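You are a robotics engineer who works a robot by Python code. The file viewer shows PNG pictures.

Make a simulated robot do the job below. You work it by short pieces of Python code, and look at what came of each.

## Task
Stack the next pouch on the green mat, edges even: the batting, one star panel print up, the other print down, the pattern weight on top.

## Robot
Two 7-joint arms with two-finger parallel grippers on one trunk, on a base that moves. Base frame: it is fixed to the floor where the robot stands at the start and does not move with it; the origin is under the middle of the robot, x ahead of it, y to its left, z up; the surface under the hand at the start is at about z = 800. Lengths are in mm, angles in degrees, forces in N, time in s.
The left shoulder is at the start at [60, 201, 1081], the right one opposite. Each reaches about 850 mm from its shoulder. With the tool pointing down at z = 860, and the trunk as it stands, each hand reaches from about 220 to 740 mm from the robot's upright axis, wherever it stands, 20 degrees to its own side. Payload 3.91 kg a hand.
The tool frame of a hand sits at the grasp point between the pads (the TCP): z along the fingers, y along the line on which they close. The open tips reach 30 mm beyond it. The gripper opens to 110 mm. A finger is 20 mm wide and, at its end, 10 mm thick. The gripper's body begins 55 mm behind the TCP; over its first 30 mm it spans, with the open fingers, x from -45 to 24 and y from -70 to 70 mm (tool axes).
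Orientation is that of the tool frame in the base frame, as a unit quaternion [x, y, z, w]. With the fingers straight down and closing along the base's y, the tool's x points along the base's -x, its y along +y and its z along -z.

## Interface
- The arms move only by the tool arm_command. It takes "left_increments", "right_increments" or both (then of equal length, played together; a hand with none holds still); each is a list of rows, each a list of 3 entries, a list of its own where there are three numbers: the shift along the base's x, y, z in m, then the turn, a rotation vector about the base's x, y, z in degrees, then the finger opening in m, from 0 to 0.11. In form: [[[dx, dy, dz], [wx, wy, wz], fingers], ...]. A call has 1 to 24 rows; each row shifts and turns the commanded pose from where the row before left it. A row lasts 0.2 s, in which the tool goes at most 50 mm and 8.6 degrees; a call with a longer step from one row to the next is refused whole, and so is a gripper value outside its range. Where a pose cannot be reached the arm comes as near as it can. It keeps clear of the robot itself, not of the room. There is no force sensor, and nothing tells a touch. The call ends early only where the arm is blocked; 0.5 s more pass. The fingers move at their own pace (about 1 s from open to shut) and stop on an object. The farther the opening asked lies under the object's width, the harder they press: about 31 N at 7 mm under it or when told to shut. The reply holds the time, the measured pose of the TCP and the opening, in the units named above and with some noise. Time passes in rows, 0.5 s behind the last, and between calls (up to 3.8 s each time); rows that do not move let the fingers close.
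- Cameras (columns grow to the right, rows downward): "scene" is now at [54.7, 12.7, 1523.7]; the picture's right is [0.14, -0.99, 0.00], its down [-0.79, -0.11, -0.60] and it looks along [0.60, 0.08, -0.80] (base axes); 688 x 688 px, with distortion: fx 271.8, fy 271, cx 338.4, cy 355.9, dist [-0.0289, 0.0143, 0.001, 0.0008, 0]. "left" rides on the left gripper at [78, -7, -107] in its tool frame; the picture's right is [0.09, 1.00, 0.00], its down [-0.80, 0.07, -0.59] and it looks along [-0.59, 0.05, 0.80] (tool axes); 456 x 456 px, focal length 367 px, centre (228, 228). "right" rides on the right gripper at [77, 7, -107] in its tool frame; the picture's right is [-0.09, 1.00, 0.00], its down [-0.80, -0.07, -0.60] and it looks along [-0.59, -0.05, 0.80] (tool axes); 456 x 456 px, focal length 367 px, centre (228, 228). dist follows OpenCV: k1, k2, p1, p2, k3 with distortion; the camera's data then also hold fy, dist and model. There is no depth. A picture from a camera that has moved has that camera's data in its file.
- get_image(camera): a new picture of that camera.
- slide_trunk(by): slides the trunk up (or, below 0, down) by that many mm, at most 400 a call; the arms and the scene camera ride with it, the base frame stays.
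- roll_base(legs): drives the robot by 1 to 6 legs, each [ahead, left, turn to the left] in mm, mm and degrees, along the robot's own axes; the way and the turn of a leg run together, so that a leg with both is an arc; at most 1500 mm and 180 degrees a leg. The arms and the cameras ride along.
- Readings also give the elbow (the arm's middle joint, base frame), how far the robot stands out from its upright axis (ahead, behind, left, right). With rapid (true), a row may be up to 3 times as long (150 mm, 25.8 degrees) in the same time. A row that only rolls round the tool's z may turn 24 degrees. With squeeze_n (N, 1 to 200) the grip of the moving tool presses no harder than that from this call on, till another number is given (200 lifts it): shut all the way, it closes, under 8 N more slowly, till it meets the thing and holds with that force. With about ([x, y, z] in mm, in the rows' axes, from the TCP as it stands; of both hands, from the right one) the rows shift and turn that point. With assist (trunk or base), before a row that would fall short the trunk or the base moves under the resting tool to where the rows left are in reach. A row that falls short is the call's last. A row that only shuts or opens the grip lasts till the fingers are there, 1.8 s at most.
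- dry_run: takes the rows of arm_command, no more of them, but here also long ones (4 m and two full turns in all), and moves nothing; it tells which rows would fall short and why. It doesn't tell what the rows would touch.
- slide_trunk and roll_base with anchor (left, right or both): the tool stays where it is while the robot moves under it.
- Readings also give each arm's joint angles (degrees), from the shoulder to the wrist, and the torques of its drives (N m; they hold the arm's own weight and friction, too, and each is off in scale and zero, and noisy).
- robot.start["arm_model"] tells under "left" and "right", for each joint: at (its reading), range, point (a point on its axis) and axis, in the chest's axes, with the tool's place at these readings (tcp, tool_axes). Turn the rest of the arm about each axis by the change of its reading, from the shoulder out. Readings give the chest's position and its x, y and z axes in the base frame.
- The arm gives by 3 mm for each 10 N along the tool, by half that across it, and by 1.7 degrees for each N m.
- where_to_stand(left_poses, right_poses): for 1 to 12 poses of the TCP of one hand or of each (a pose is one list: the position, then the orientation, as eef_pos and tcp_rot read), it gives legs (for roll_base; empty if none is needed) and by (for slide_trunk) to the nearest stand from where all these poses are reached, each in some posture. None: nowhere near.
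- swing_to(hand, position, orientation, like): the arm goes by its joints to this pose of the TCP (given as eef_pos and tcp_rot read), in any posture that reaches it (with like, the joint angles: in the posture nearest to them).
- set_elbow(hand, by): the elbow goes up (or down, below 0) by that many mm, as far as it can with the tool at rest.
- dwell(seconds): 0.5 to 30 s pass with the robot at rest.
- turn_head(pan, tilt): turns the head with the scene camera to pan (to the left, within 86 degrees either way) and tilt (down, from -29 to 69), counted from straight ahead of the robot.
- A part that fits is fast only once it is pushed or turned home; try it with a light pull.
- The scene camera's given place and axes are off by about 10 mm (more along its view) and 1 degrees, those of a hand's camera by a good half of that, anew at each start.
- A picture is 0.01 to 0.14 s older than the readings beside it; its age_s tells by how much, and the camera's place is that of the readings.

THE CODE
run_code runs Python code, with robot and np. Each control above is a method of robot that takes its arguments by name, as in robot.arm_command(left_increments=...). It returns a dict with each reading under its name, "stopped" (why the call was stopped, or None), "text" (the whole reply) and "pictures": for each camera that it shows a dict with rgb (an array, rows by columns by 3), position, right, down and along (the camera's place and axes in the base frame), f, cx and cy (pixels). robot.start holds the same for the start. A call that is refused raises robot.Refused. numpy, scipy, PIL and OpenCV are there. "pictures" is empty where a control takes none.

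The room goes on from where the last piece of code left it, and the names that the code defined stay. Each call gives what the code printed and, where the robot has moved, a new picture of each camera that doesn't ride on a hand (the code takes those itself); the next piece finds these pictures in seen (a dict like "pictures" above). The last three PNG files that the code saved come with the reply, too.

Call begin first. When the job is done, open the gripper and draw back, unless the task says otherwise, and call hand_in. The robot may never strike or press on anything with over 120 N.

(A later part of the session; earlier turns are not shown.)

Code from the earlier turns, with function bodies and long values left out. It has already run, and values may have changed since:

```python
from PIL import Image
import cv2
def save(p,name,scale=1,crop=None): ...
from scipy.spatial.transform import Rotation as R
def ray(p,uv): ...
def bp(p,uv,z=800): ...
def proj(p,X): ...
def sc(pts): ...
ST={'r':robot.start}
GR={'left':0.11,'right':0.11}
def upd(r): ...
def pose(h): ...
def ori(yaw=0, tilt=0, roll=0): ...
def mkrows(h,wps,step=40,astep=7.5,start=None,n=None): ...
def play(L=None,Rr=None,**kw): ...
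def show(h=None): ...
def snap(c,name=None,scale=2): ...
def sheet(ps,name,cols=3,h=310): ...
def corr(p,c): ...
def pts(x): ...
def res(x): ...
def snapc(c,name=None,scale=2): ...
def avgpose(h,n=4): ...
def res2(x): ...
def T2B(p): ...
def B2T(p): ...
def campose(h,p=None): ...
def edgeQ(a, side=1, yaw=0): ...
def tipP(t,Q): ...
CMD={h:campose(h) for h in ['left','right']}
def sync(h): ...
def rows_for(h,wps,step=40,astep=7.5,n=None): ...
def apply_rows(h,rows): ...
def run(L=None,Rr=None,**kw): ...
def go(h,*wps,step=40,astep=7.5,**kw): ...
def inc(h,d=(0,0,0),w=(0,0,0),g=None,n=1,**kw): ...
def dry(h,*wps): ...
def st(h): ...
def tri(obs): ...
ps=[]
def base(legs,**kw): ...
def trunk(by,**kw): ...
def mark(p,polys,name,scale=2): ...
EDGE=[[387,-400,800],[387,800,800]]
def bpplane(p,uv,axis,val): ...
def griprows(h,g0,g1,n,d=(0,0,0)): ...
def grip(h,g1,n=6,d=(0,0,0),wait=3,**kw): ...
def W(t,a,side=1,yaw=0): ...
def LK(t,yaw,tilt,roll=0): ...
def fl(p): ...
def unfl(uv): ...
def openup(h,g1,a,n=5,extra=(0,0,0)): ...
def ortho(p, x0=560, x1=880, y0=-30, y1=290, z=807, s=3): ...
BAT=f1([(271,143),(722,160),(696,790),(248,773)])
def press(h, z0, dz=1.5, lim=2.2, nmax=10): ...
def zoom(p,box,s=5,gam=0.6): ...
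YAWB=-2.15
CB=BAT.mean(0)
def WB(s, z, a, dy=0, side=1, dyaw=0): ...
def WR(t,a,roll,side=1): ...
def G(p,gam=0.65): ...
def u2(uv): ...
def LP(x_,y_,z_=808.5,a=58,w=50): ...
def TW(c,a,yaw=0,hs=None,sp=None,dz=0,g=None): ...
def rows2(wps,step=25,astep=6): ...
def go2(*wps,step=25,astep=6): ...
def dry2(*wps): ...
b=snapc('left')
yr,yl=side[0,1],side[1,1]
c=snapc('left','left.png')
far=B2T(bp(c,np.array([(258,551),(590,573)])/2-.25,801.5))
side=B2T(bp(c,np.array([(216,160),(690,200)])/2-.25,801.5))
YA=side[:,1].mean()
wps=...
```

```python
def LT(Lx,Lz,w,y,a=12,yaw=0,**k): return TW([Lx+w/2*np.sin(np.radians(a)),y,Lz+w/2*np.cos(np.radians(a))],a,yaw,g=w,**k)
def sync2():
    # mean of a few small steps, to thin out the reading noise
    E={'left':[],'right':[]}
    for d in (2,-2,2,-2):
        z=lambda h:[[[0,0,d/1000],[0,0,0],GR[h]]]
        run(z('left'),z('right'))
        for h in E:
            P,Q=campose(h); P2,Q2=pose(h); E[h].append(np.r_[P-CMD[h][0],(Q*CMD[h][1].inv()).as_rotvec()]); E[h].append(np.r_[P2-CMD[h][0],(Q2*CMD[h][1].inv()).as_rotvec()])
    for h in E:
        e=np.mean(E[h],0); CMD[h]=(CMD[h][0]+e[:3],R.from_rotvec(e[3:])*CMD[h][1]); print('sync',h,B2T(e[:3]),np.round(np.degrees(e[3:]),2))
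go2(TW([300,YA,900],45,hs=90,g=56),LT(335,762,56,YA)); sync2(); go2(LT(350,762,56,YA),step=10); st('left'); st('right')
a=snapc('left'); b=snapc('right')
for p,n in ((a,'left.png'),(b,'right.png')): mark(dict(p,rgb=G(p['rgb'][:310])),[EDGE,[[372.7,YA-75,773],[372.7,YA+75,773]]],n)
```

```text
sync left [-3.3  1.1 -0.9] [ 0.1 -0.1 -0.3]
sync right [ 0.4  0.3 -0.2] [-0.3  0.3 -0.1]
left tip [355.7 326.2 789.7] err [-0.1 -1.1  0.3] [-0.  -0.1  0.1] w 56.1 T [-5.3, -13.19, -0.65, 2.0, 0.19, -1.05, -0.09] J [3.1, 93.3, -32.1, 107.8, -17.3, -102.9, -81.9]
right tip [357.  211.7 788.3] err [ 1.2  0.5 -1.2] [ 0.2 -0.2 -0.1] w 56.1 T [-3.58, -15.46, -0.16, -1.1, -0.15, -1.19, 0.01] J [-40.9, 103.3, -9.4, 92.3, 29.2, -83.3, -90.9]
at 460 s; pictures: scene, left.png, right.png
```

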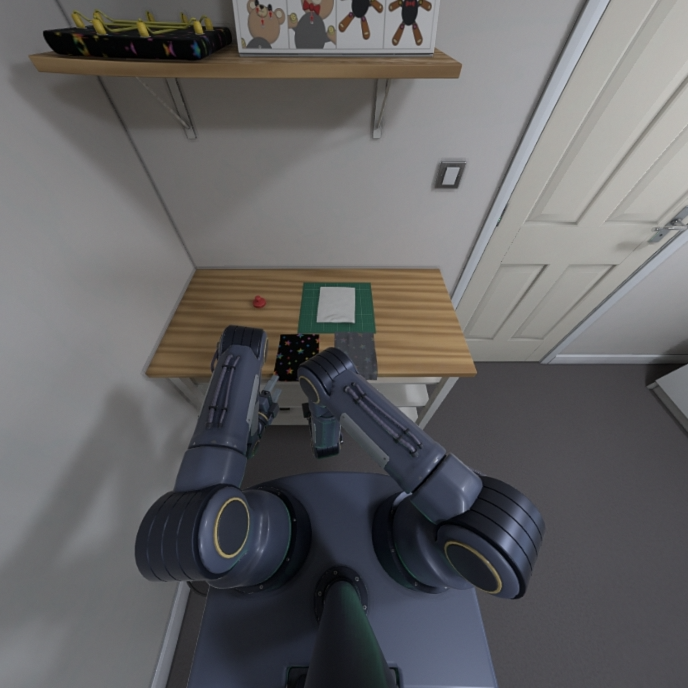

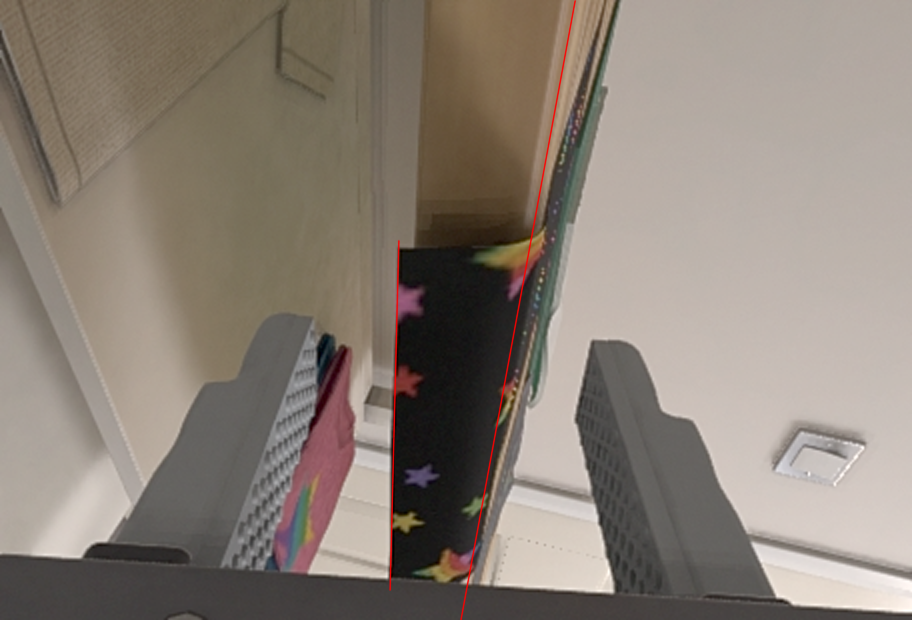

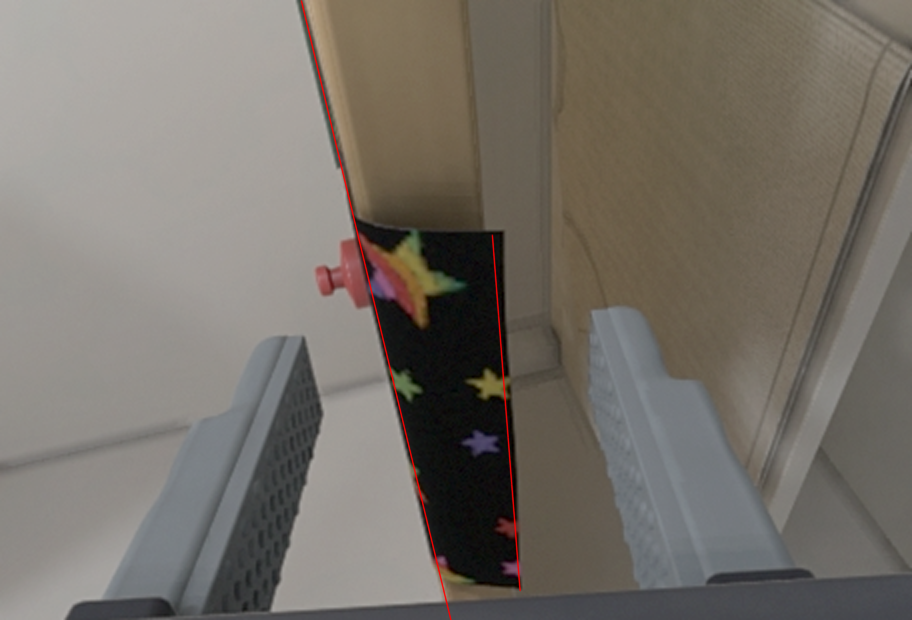

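```python
def both(box=(130,60,330,310),s=2):
    a=snapc('left'); b=snapc('right'); return zoom(a,box,s), zoom(b,box,s)
Z=[]
go2(LT(383.5,760,56,YA),step=8); st('left'); st('right')
for L_ in [(383.5,774,44),(378,786,30),(370,796,18)]:
    go2(LT(*L_,YA),step=3); Z.append(both())
sheet([z[0] for z in Z]+[z[1] for z in Z],'b.png',3,900)
```

```text
left tip [391.4 327.1 787. ] err [ 2.  -0.2 -0.4] [-0.  -0.1  0.2] w 56.1 T [-5.47, -14.34, -0.79, 0.9, 0.14, -0.97, 0.0] J [2.3, 91.9, -31.9, 102.8, -17.0, -96.5, -80.1]
right tip [390.6 211.7 786.6] err [ 1.2  0.4 -0.9] [ 0.  -0.2 -0.1] w 56.1 T [-3.68, -15.71, -0.21, -1.78, -0.09, -1.15, 0.03] J [-38.9, 102.7, -11.9, 87.9, 27.2, -78.3, -91.3]
at 465 s; pictures: scene, b.png
```

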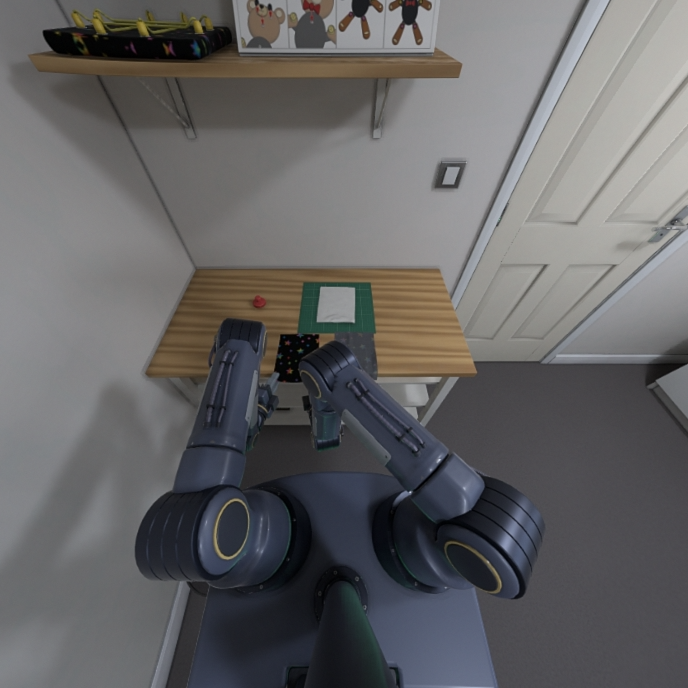

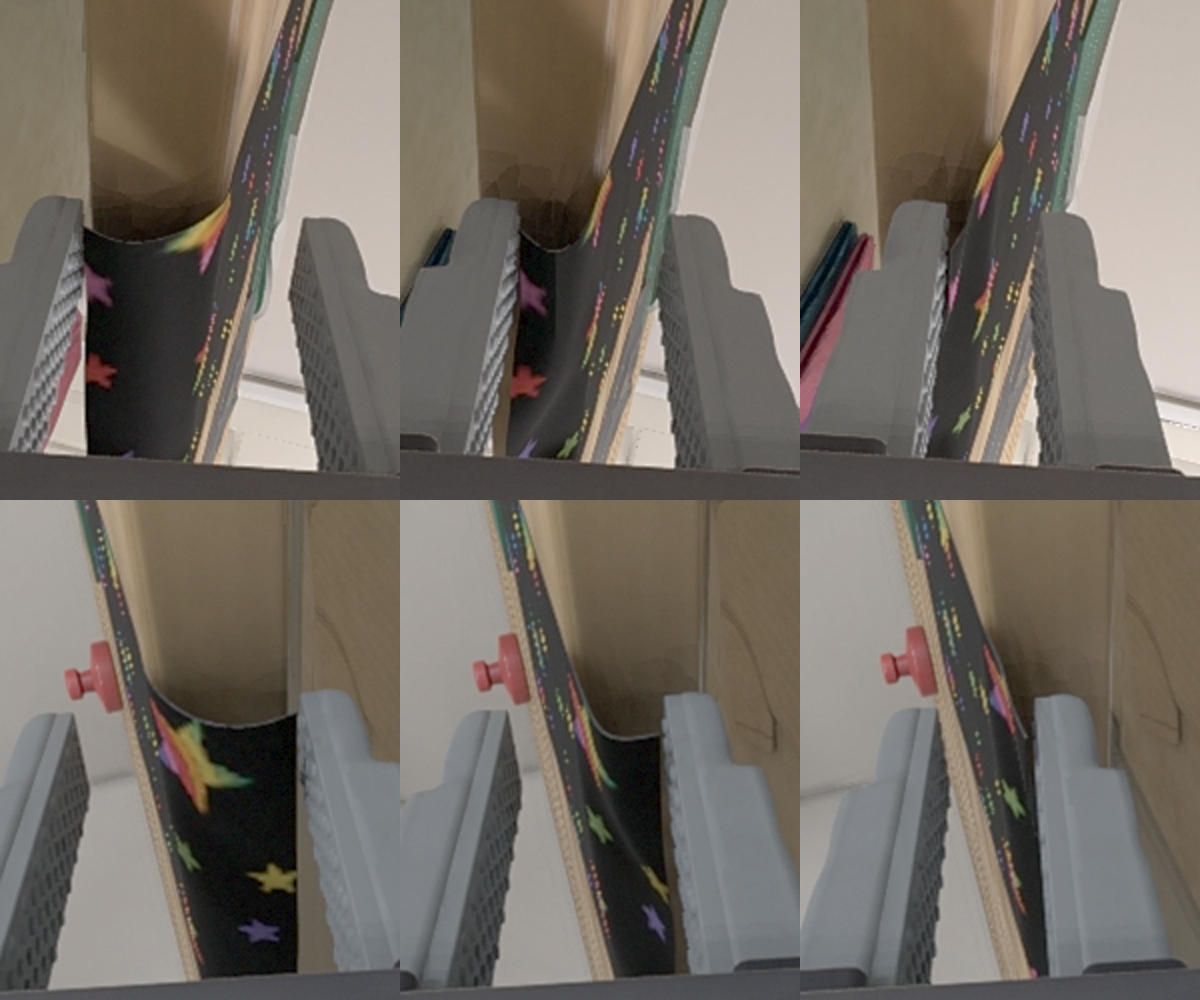

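```python
Z=[]
go2(LT(368,800,10,YA),step=3); Z.append(both((150,100,310,270),3))
go2(LT(367.5,801,0,YA),step=3); z=lambda h:[[[0,0,0],[0,0,0],0.0]]*4; run(z('left'),z('right')); Z.append(both((150,100,310,270),3)); st('left'); st('right')
sheet([z[0] for z in Z]+[z[1] for z in Z],'b.png',2,900)
```

```text
left tip [368.2 328.2 801. ] err [0.7 1.  0.1] [-0.3  0.3  0.1] w 1.8 T [-4.76, -13.31, -0.88, 1.27, 0.1, -0.96, -0.01] J [2.0, 90.6, -32.4, 108.3, -17.8, -100.6, -80.7]
right tip [367.4 212.  800.7] err [-0.2  0.7 -0.5] [ 0.3 -0.4 -0. ] w 1.9 T [-3.58, -15.23, -0.44, -1.69, -0.1, -1.18, 0.04] J [-41.0, 101.1, -10.4, 93.0, 28.8, -81.7, -90.7]
at 467 s; pictures: scene, b.png
```

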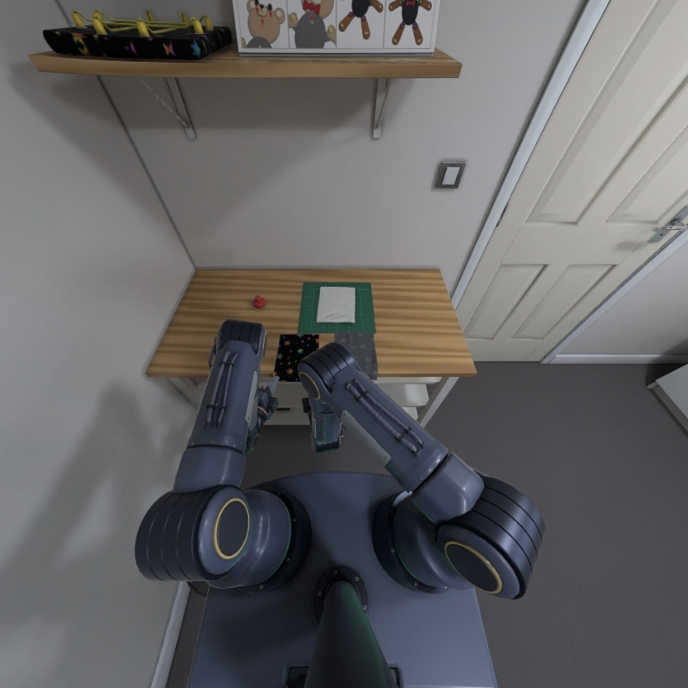

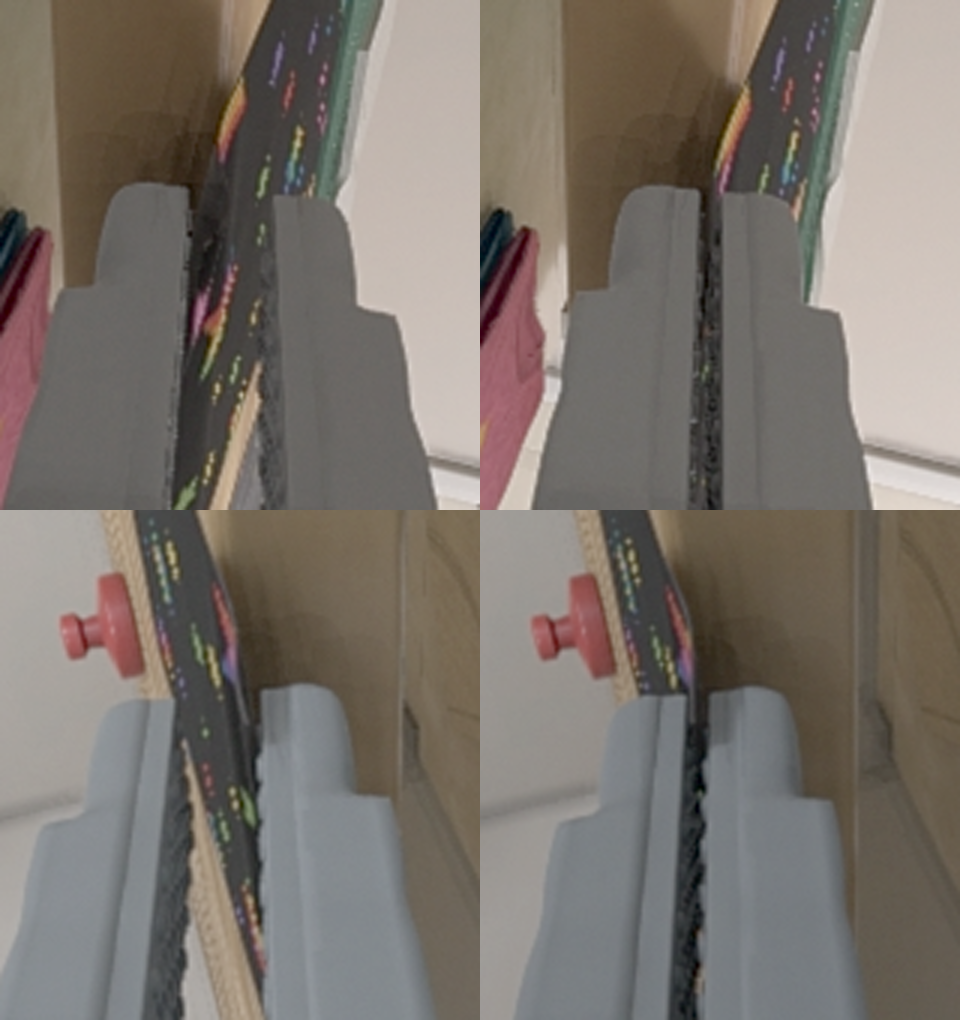

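```python
HS=57.3
Z=[]
for w in [TW([378,YA,835],25),TW([410,YA,885],42),TW([455,YA,940],56),TW([505,YA,1000],60),TW([505,YA,1045],60)]:
    r=go2(w,step=15,astep=4); Z.append((G(snapc('left')['rgb'][:310]),G(snapc('right')['rgb'][:310])))
    if r.get('off'): break
st('left'); st('right')
sheet([z[0] for z in Z[1::2]+Z[-1:]]+[z[1] for z in Z[1::2]+Z[-1:]],'b.png',3)
```

```text
left tip [ 506.3  325.7 1044.7] err [ 1.3 -0.9 -0.3] [-0.2 -0.1  0.2] w 1.8 T [-5.42, -12.58, -1.73, -6.2, 0.4, 0.23, -0.03] J [-27.3, 48.1, -52.8, 82.0, -124.0, -43.0, 41.4]
right tip [ 505.4  214.1 1044.5] err [ 0.3  2.1 -0.6] [ 0.  -0.3  0.2] w 1.9 T [-4.85, -15.91, -3.44, -7.11, 0.1, -0.55, 0.04] J [-53.0, 67.6, -50.9, 66.9, 44.0, 38.0, -92.4]
at 476 s; pictures: scene, b.png
```

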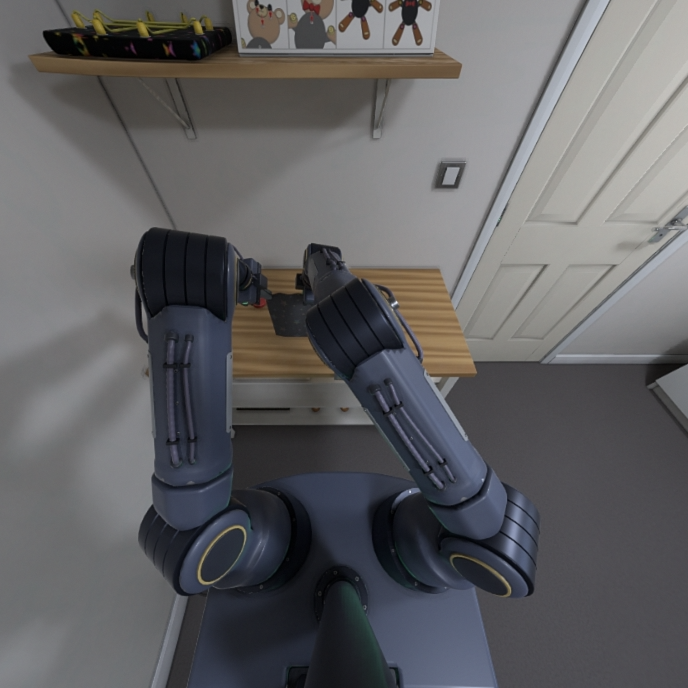

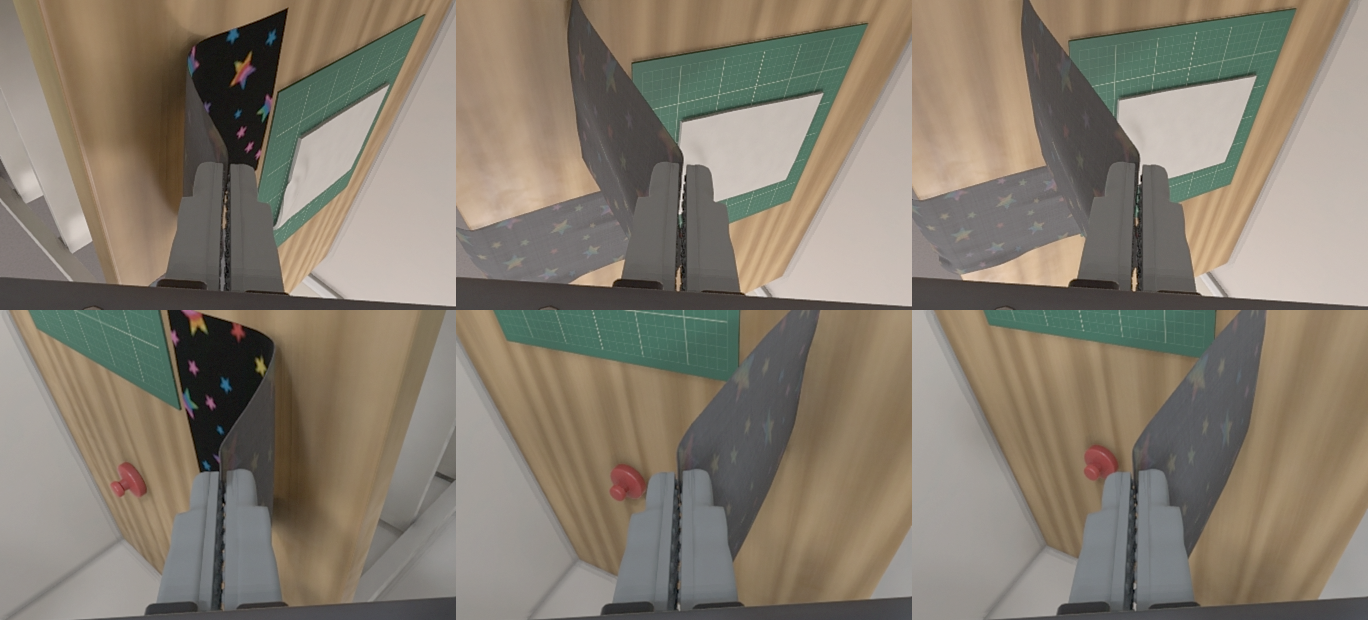

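```python
dry2(TW([505,110,1045],60))
go2(TW([505,110,1045],60),step=20)
base([[212,12,0]]); upd(robot.dwell(seconds=1.5)); sync('left'); sync('right'); sync2(); st('left'); st('right')
print(B2T(ST['r']['left_elbow']),B2T(ST['r']['right_elbow']))
def TB(s,z,a,dy=0,dyaw=0,**k):
    return TW([s,CB[1]+(s-CB[0])*np.tan(np.radians(YAWB))+dy,z],a,YAWB+dyaw,**k)
dry2(TB(800,1030,55),TB(858,1010,50),TB(858,992,50),TB(790,985,62),TB(745,935,60),TB(700,885,55),TB(660,840,48),TB(633,820,45))
```

```text
1 every row is in reach
base [83.2, 114.9, -7.0] [ 68.7 124.1] [665.0, 287.0, 299.0, 299.0]
sync left [-0.1 -0.  -0.2] [ 0.  -0.1  0. ]
sync right [ 0.6 -0.7 -0.3] [-0.  -0.   0.1]
left tip [ 720.6  177.9 1044.3] err [-1.  -0.3  0.4] [-0.   0.1 -0. ] w 1.8 T [-5.55, -13.03, -2.59, -6.25, 0.27, 0.39, 0.01] J [-44.7, 57.1, -55.2, 80.9, -123.9, -38.4, 59.6]
right tip [ 720.4   65.3 1044.6] err [-0.3  0.6  0.6] [ 0.1 -0.  -0. ] w 1.9 T [-4.1, -13.18, -1.95, -7.77, 0.24, -0.35, 0.03] J [-40.3, 52.5, -45.6, 81.5, 45.0, 33.3, -115.3]
[ 329.4  201.2 1386.5] [ 332.1   14.5 1399.5]
8 every row is in reach
at 486 s; pictures: scene
```

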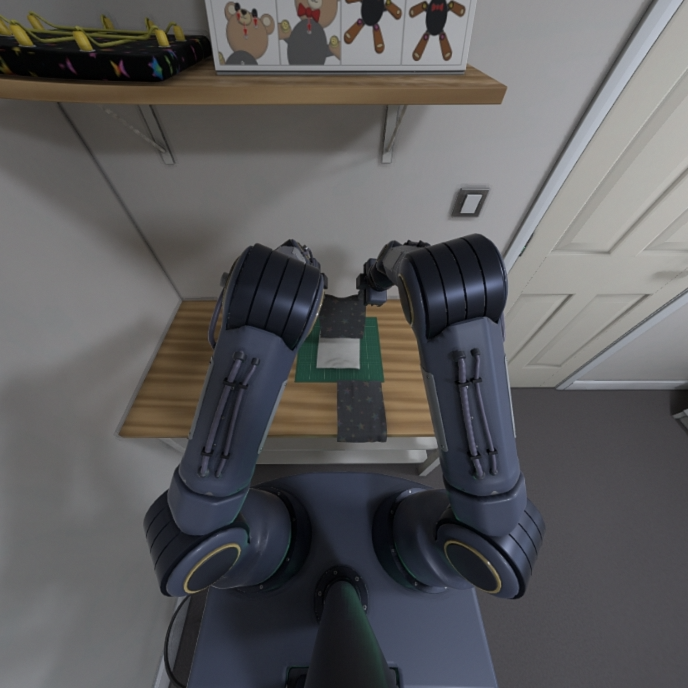

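```python
def look2():
    a=snapc('left'); b=snapc('right'); return a,b
def sh2(Z,name='b.png'): sheet([G(z[0]['rgb'][:310]) for z in Z]+[G(z[1]['rgb'][:310]) for z in Z],name,len(Z))
go2(TB(790,1035,56),TB(850,1015,50),step=15,astep=4); upd(robot.dwell(seconds=1.5))
Z=[]
for w in [TB(850,993,50),TB(800,989,60),TB(778,976,62)]:
    r=go2(w,step=8,astep=3); Z.append(look2())
    if r.get('off'): break
sh2(Z); st('left'); st('right')
```

```text
left tip [779.7 182.8 977. ] err [-0.4 -0.9  1. ] [-0.1  0.2  0.2] w 1.8 T [-6.91, -17.15, -3.01, -5.87, 0.14, 0.22, 0.01] J [-32.7, 69.6, -52.0, 64.0, -120.5, -42.4, 59.1]
right tip [775.9  69.3 977.1] err [0.2 0.2 1.2] [-0.1  0.3  0.2] w 1.9 T [-5.47, -16.16, -1.92, -6.91, 0.13, -0.33, 0.07] J [-31.5, 66.2, -43.4, 65.6, 46.5, 35.9, -110.6]
at 494 s; pictures: scene, b.png
```

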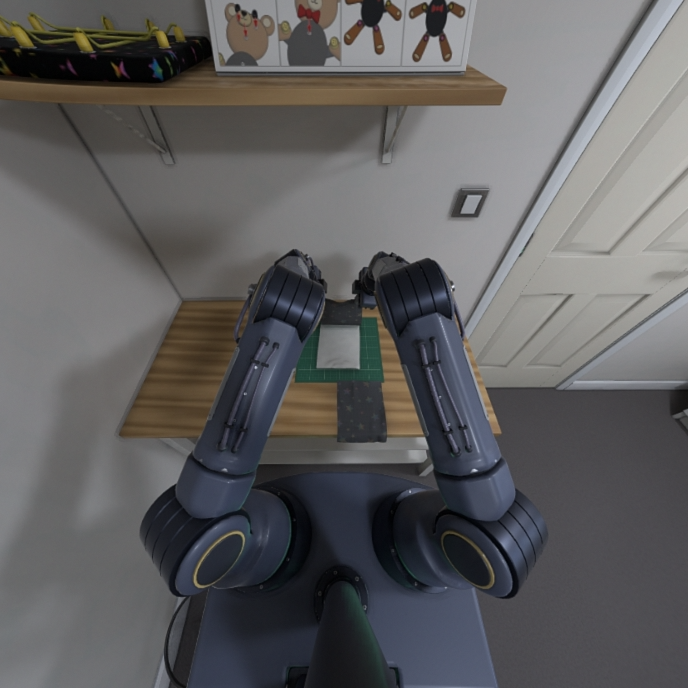

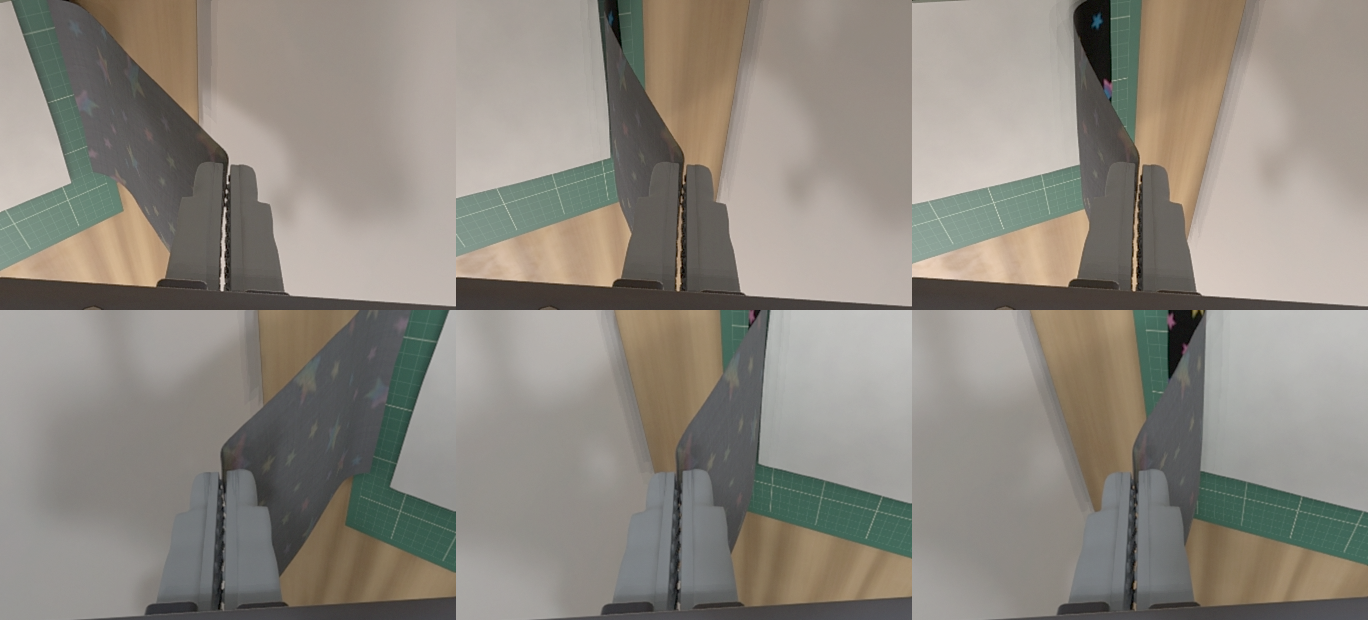

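```python
Z=[]
for w in [TB(750,940,60),TB(708,890,55),TB(675,850,50),TB(652,826,45)]:
    r=go2(w,step=8,astep=3); Z.append(look2())
    if r.get('off'): break
sh2(Z[1:]); st('left'); st('right')
```

```text
left tip [653.6 189.5 824.7] err [-0.6  1.  -1.3] [0.2 0.  0.1] w 1.8 T [-5.7, -14.81, -3.58, -2.04, 0.33, -0.67, -0.02] J [-36.2, 79.3, -42.3, 103.4, -23.9, -41.0, -40.7]
right tip [648.4  75.1 827.6] err [-1.5  1.2  1.5] [ 0.1 -0.1 -0.1] w 1.9 T [-5.0, -14.62, 4.1, -2.43, -0.38, -0.41, -0.05] J [7.2, 69.6, 16.8, 103.7, 19.3, -39.6, -129.6]
at 501 s; pictures: scene, b.png
```

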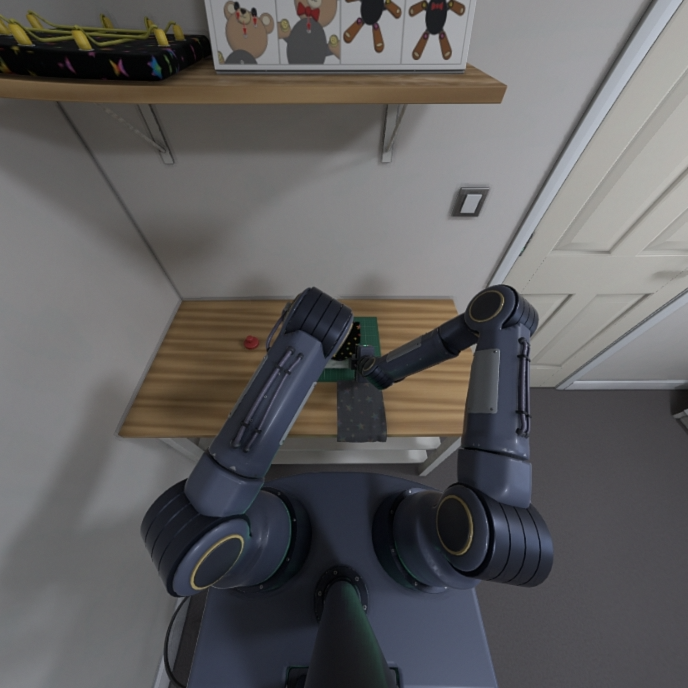

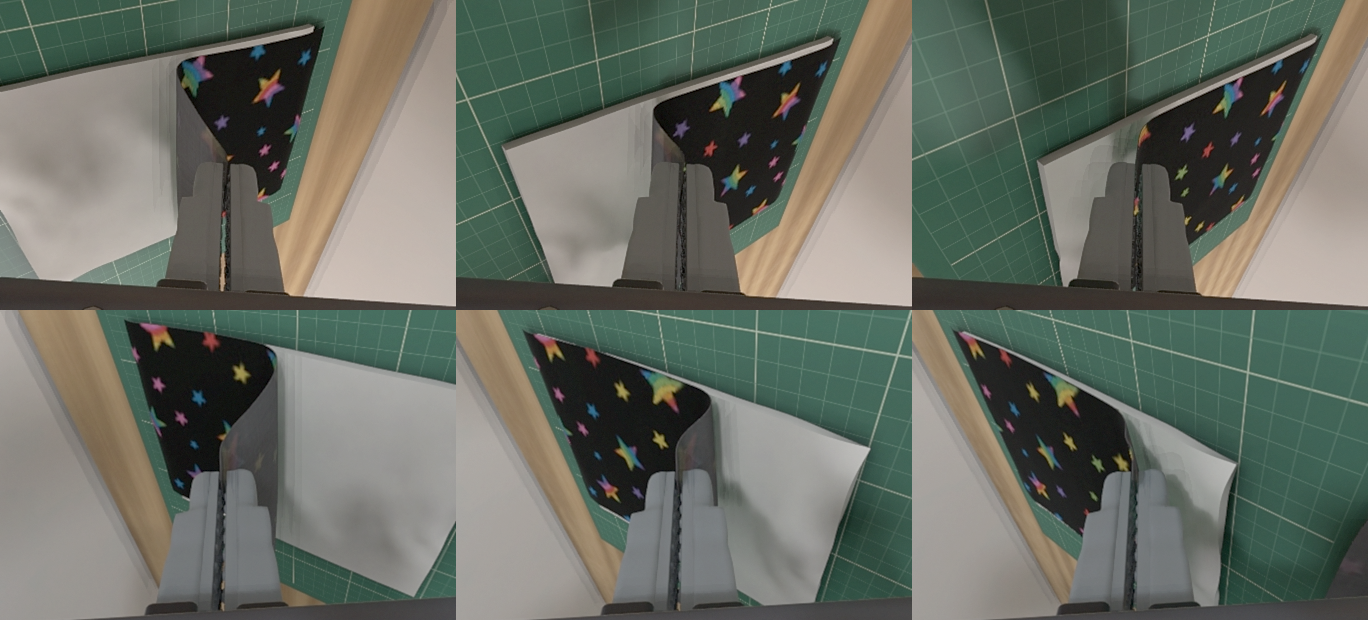

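```python
def ortho2(a,b,z=808.5,name='o.png',s=3,poly=None,x0=590,x1=870,y0=20,y1=235):
    ims=[]
    for p in (a,b):
        im,f1,f2=ortho(p,x0,x1,y0,y1,z,s); im=G(im).copy()
        cv2.polylines(im,[np.round(f2(BAT if poly is None else poly)*8).astype(np.int32)],True,(255,0,0),1,cv2.LINE_AA,3); ims.append(im)
    Image.fromarray(np.hstack(ims)).save(name); return f1
ortho2(*Z[-1]); ortho2(*Z[1],name='o2.png')
```

```text
at 501 s; pictures: o.png, o2.png
```

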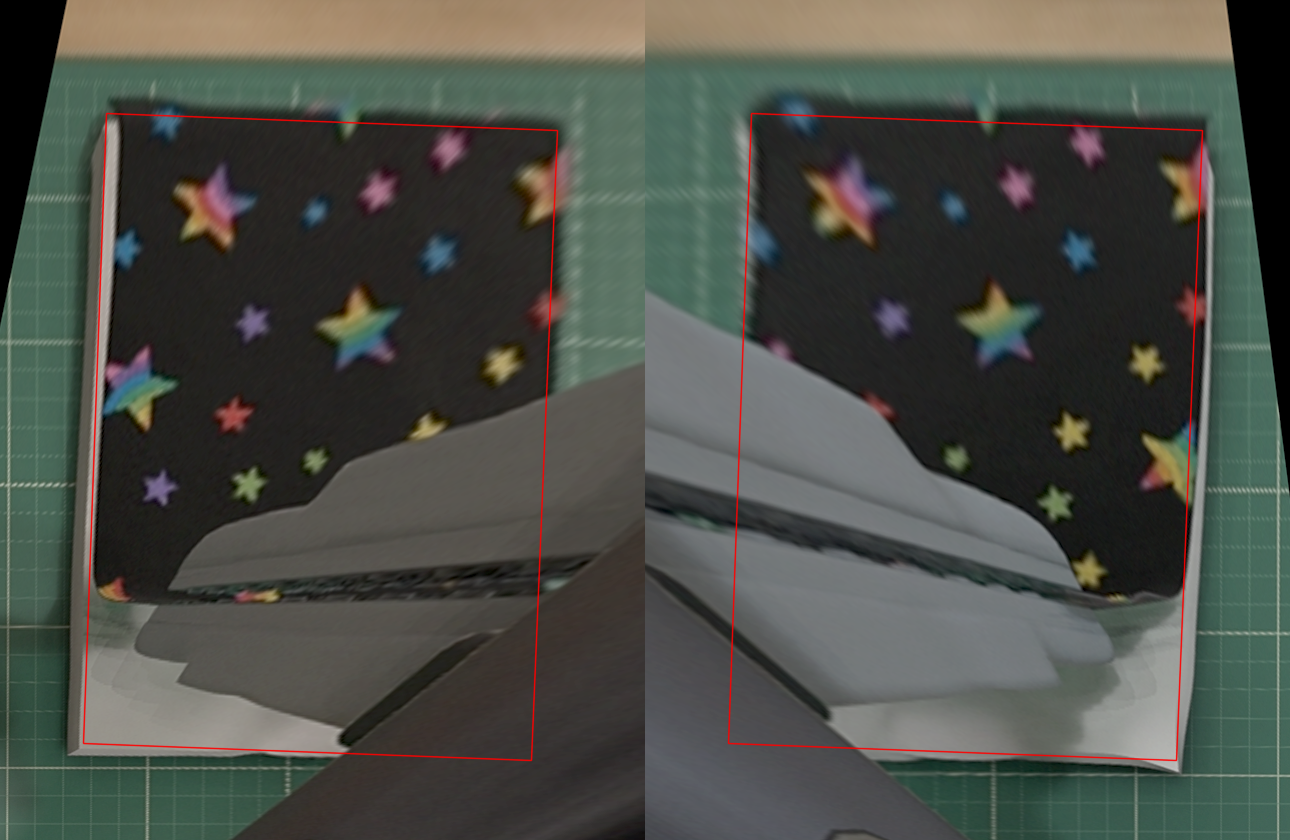

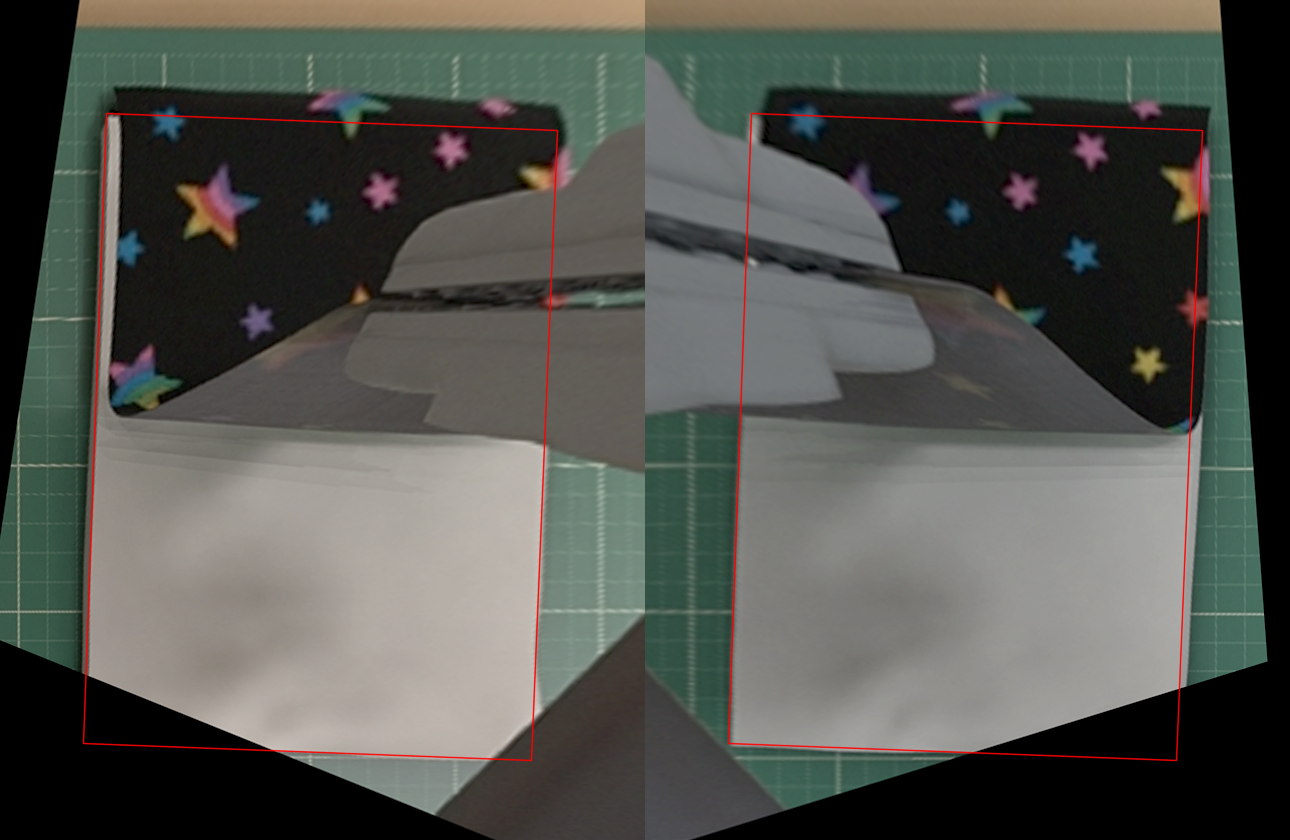

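```python
go2(TB(648,823,45),step=2)
go2(TB(642,822,45,dy=3.5),step=1.5); a,b=look2(); ortho2(a,b); st('left'); st('right')
```

```text
left tip [642.8 194.2 822.4] err [-1.4  1.9  0.4] [ 0.1 -0.1  0.1] w 1.8 T [-5.63, -14.46, -3.02, -2.1, 0.32, -0.56, -0.06] J [-36.6, 79.8, -42.5, 105.4, -22.6, -43.1, -41.8]
right tip [640.7  78.4 822.2] err [0.8 0.7 0.2] [ 0.  -0.2 -0.1] w 1.9 T [-4.78, -14.6, 4.49, -1.74, -0.46, -0.46, 0.05] J [7.0, 70.4, 16.8, 104.9, 18.4, -41.6, -128.8]
at 504 s; pictures: scene, o.png
```

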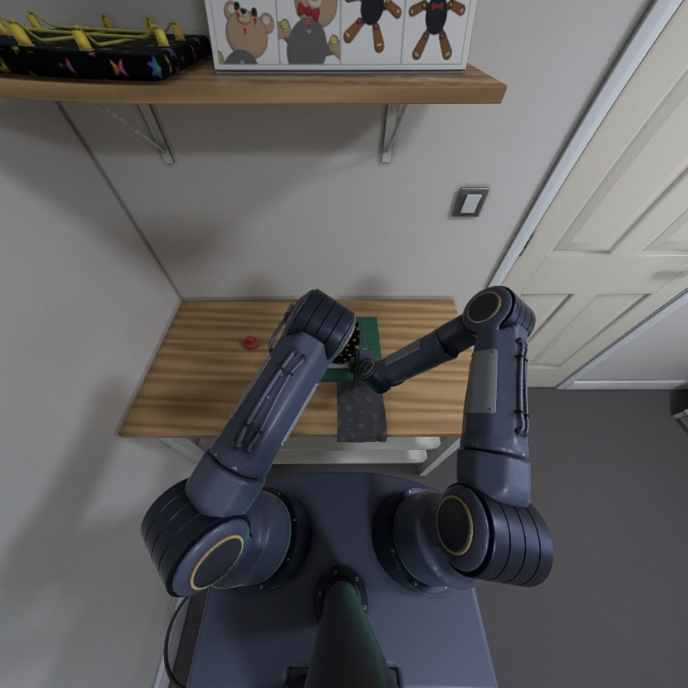

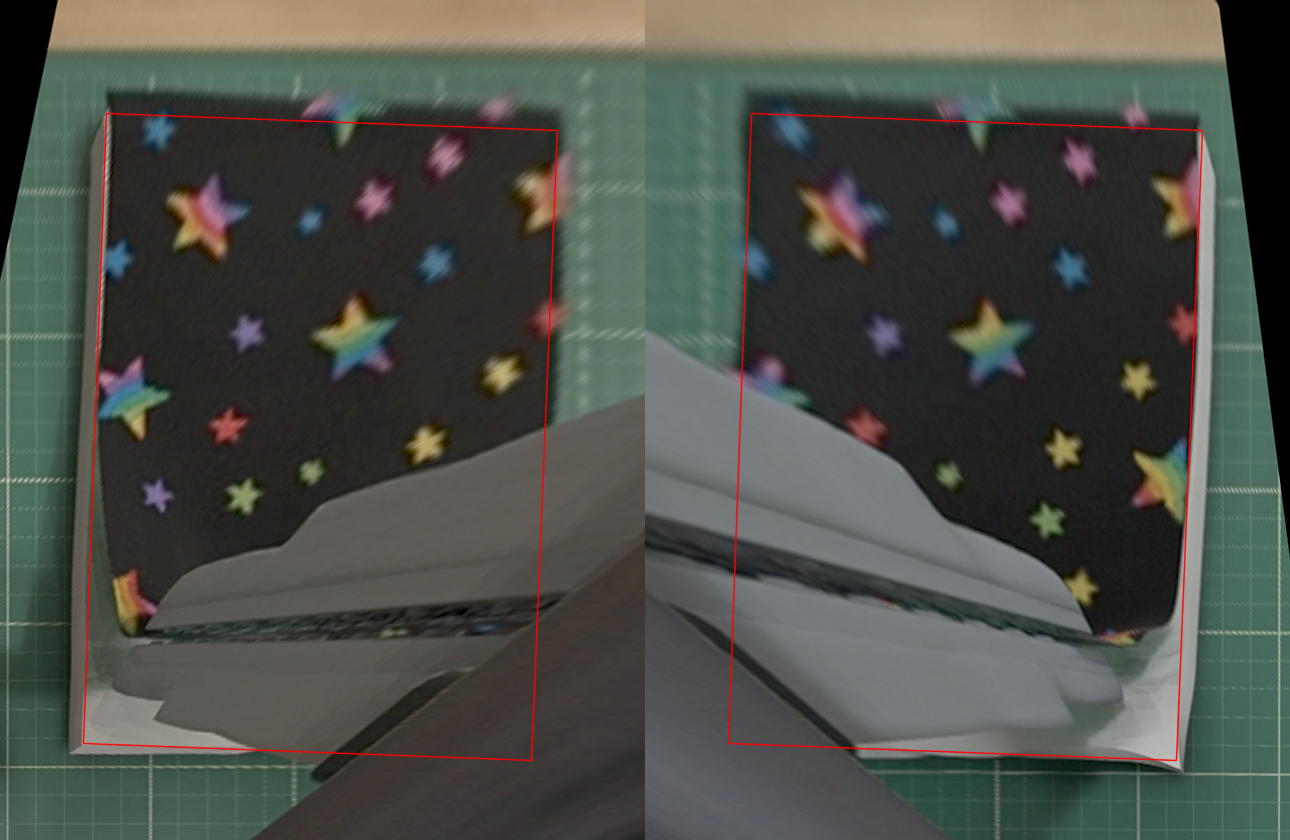

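```python
go2(TB(637.5,821.5,45,dy=3.3),step=1.5); a,b=look2(); ortho2(a,b,name='o.png')
def grip2(g1,n,d,wait=3):
    rr={}
    for h in ('left','right'):
        rr[h]=griprows(h,max(GR[h]*1000,ST['r'][h+'_grip_width']),g1,n,d)+[[[0,0,0],[0,0,0],g1/1000]]*wait
    return run(rr['left'],rr['right'])
def inc2(d,n=1):
    d=T2B(d); mk=lambda h:[[[float(a_)/1000/n for a_ in d],[0,0,0],GR[h]] for _ in range(n)]
    return run(mk('left'),mk('right'))
grip2(32,5,(3,0,10.5)); Z=[look2()]; st('left'); st('right')
inc2((-8,0,0),3); Z.append(look2())
sh2(Z); ortho2(*Z[-1],name='o2.png')
```

```text
left tip [643.1 191.9 832.4] err [ 0.6 -0.4  0.5] [0.2 0.3 0.1] w 32.0 T [-5.5, -13.79, -2.72, -1.92, 0.32, -0.54, -0.03] J [-37.2, 78.4, -42.9, 106.1, -23.8, -42.3, -40.9]
right tip [638.7  78.1 833.4] err [0.3 0.3 1.4] [ 0.2  0.1 -0. ] w 31.6 T [-4.99, -13.9, 4.4, -1.55, -0.5, -0.54, 0.04] J [7.1, 69.0, 17.5, 105.8, 19.9, -41.1, -129.7]
at 508 s; pictures: scene, o.png, b.png, o2.png
```

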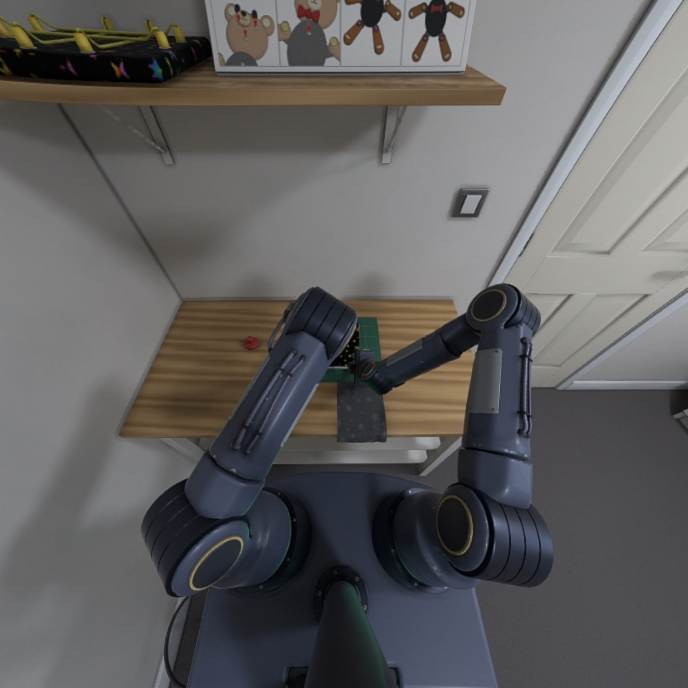

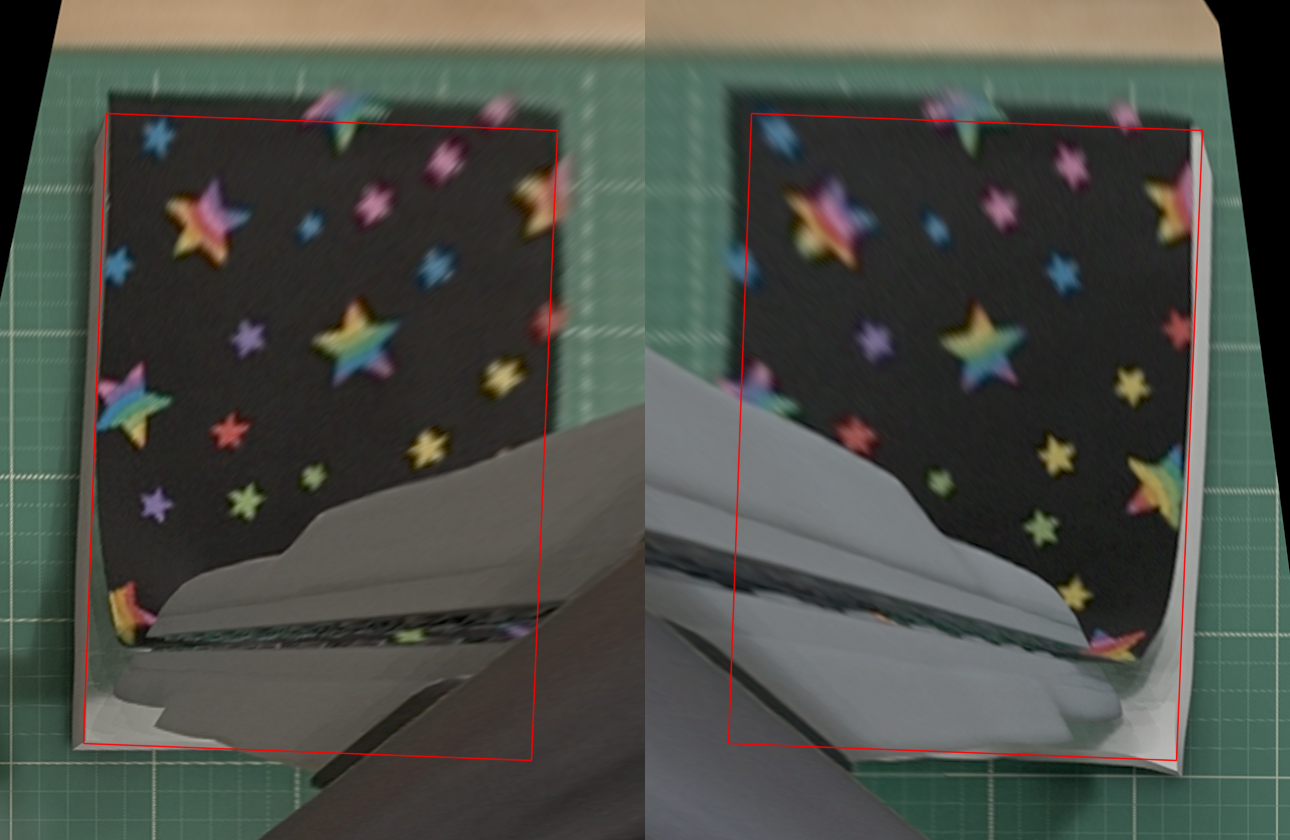

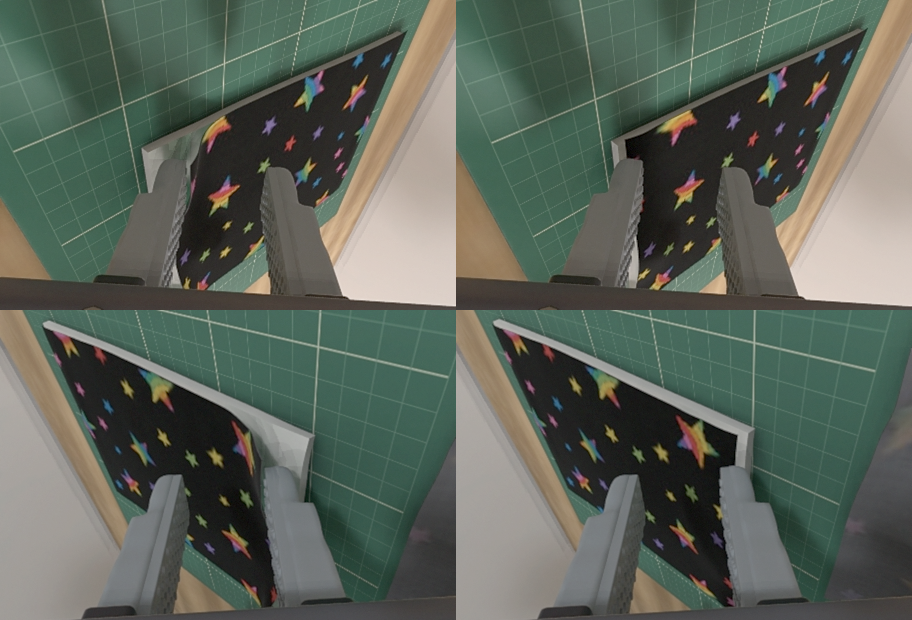

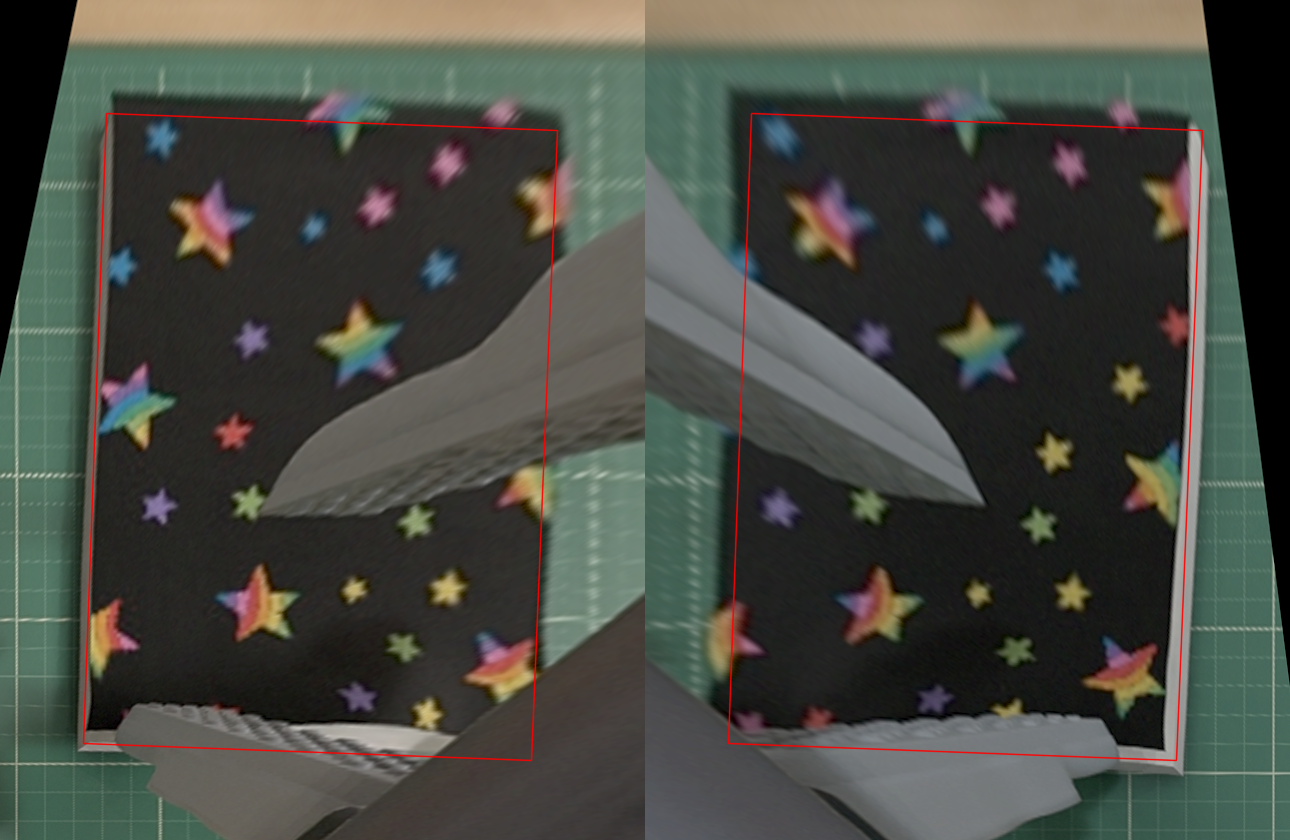

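```python
inc2((-8,0,12),3); inc2((0,0,70),3)
go2(TW([600,128,950],55,hs=200,g=110))
dry('right',LK([600,0,980],20,0),LK([668,115,1000],0,-8))
go('left',LK([600,400,980],-60,10))
go('right',LK([600,0,980],20,0),LK([668,115,1000],0,-8)); upd(robot.dwell(seconds=.5)); PA1=snapc('right')
def top(p,z=809,name='o.png',poly=None):
    im,f1,f2=ortho(p,600,850,30,230,z,4); im=G(im).copy()
    if poly is not None: cv2.polylines(im,[np.round(f2(poly)*8).astype(np.int32)],True,(255,0,0),1,cv2.LINE_AA,3)
    Image.fromarray(im).save(name); return f1
ft=top(PA1); st('left'); st('right')
```

```text
every row is in reach
left tip [600.3 401.3 980.6] err [0.4 1.2 0.6] [0.1 0.2 0.1] w 109.3 T [-5.25, -11.77, -3.74, -5.03, 0.11, 0.05, -0.01] J [-29.6, 56.3, -69.5, 88.0, -130.5, -62.4, 73.9]
right tip [ 670.4  116.6 1001.8] err [2.5 1.8 1.8] [-0.2  0.2  0.3] w 109.6 T [-5.7, -18.54, -3.37, -5.0, -0.04, 0.19, -0.01] J [-37.8, 81.1, -68.1, 38.9, 47.5, 92.8, 3.7]
at 518 s; pictures: scene, o.png
```

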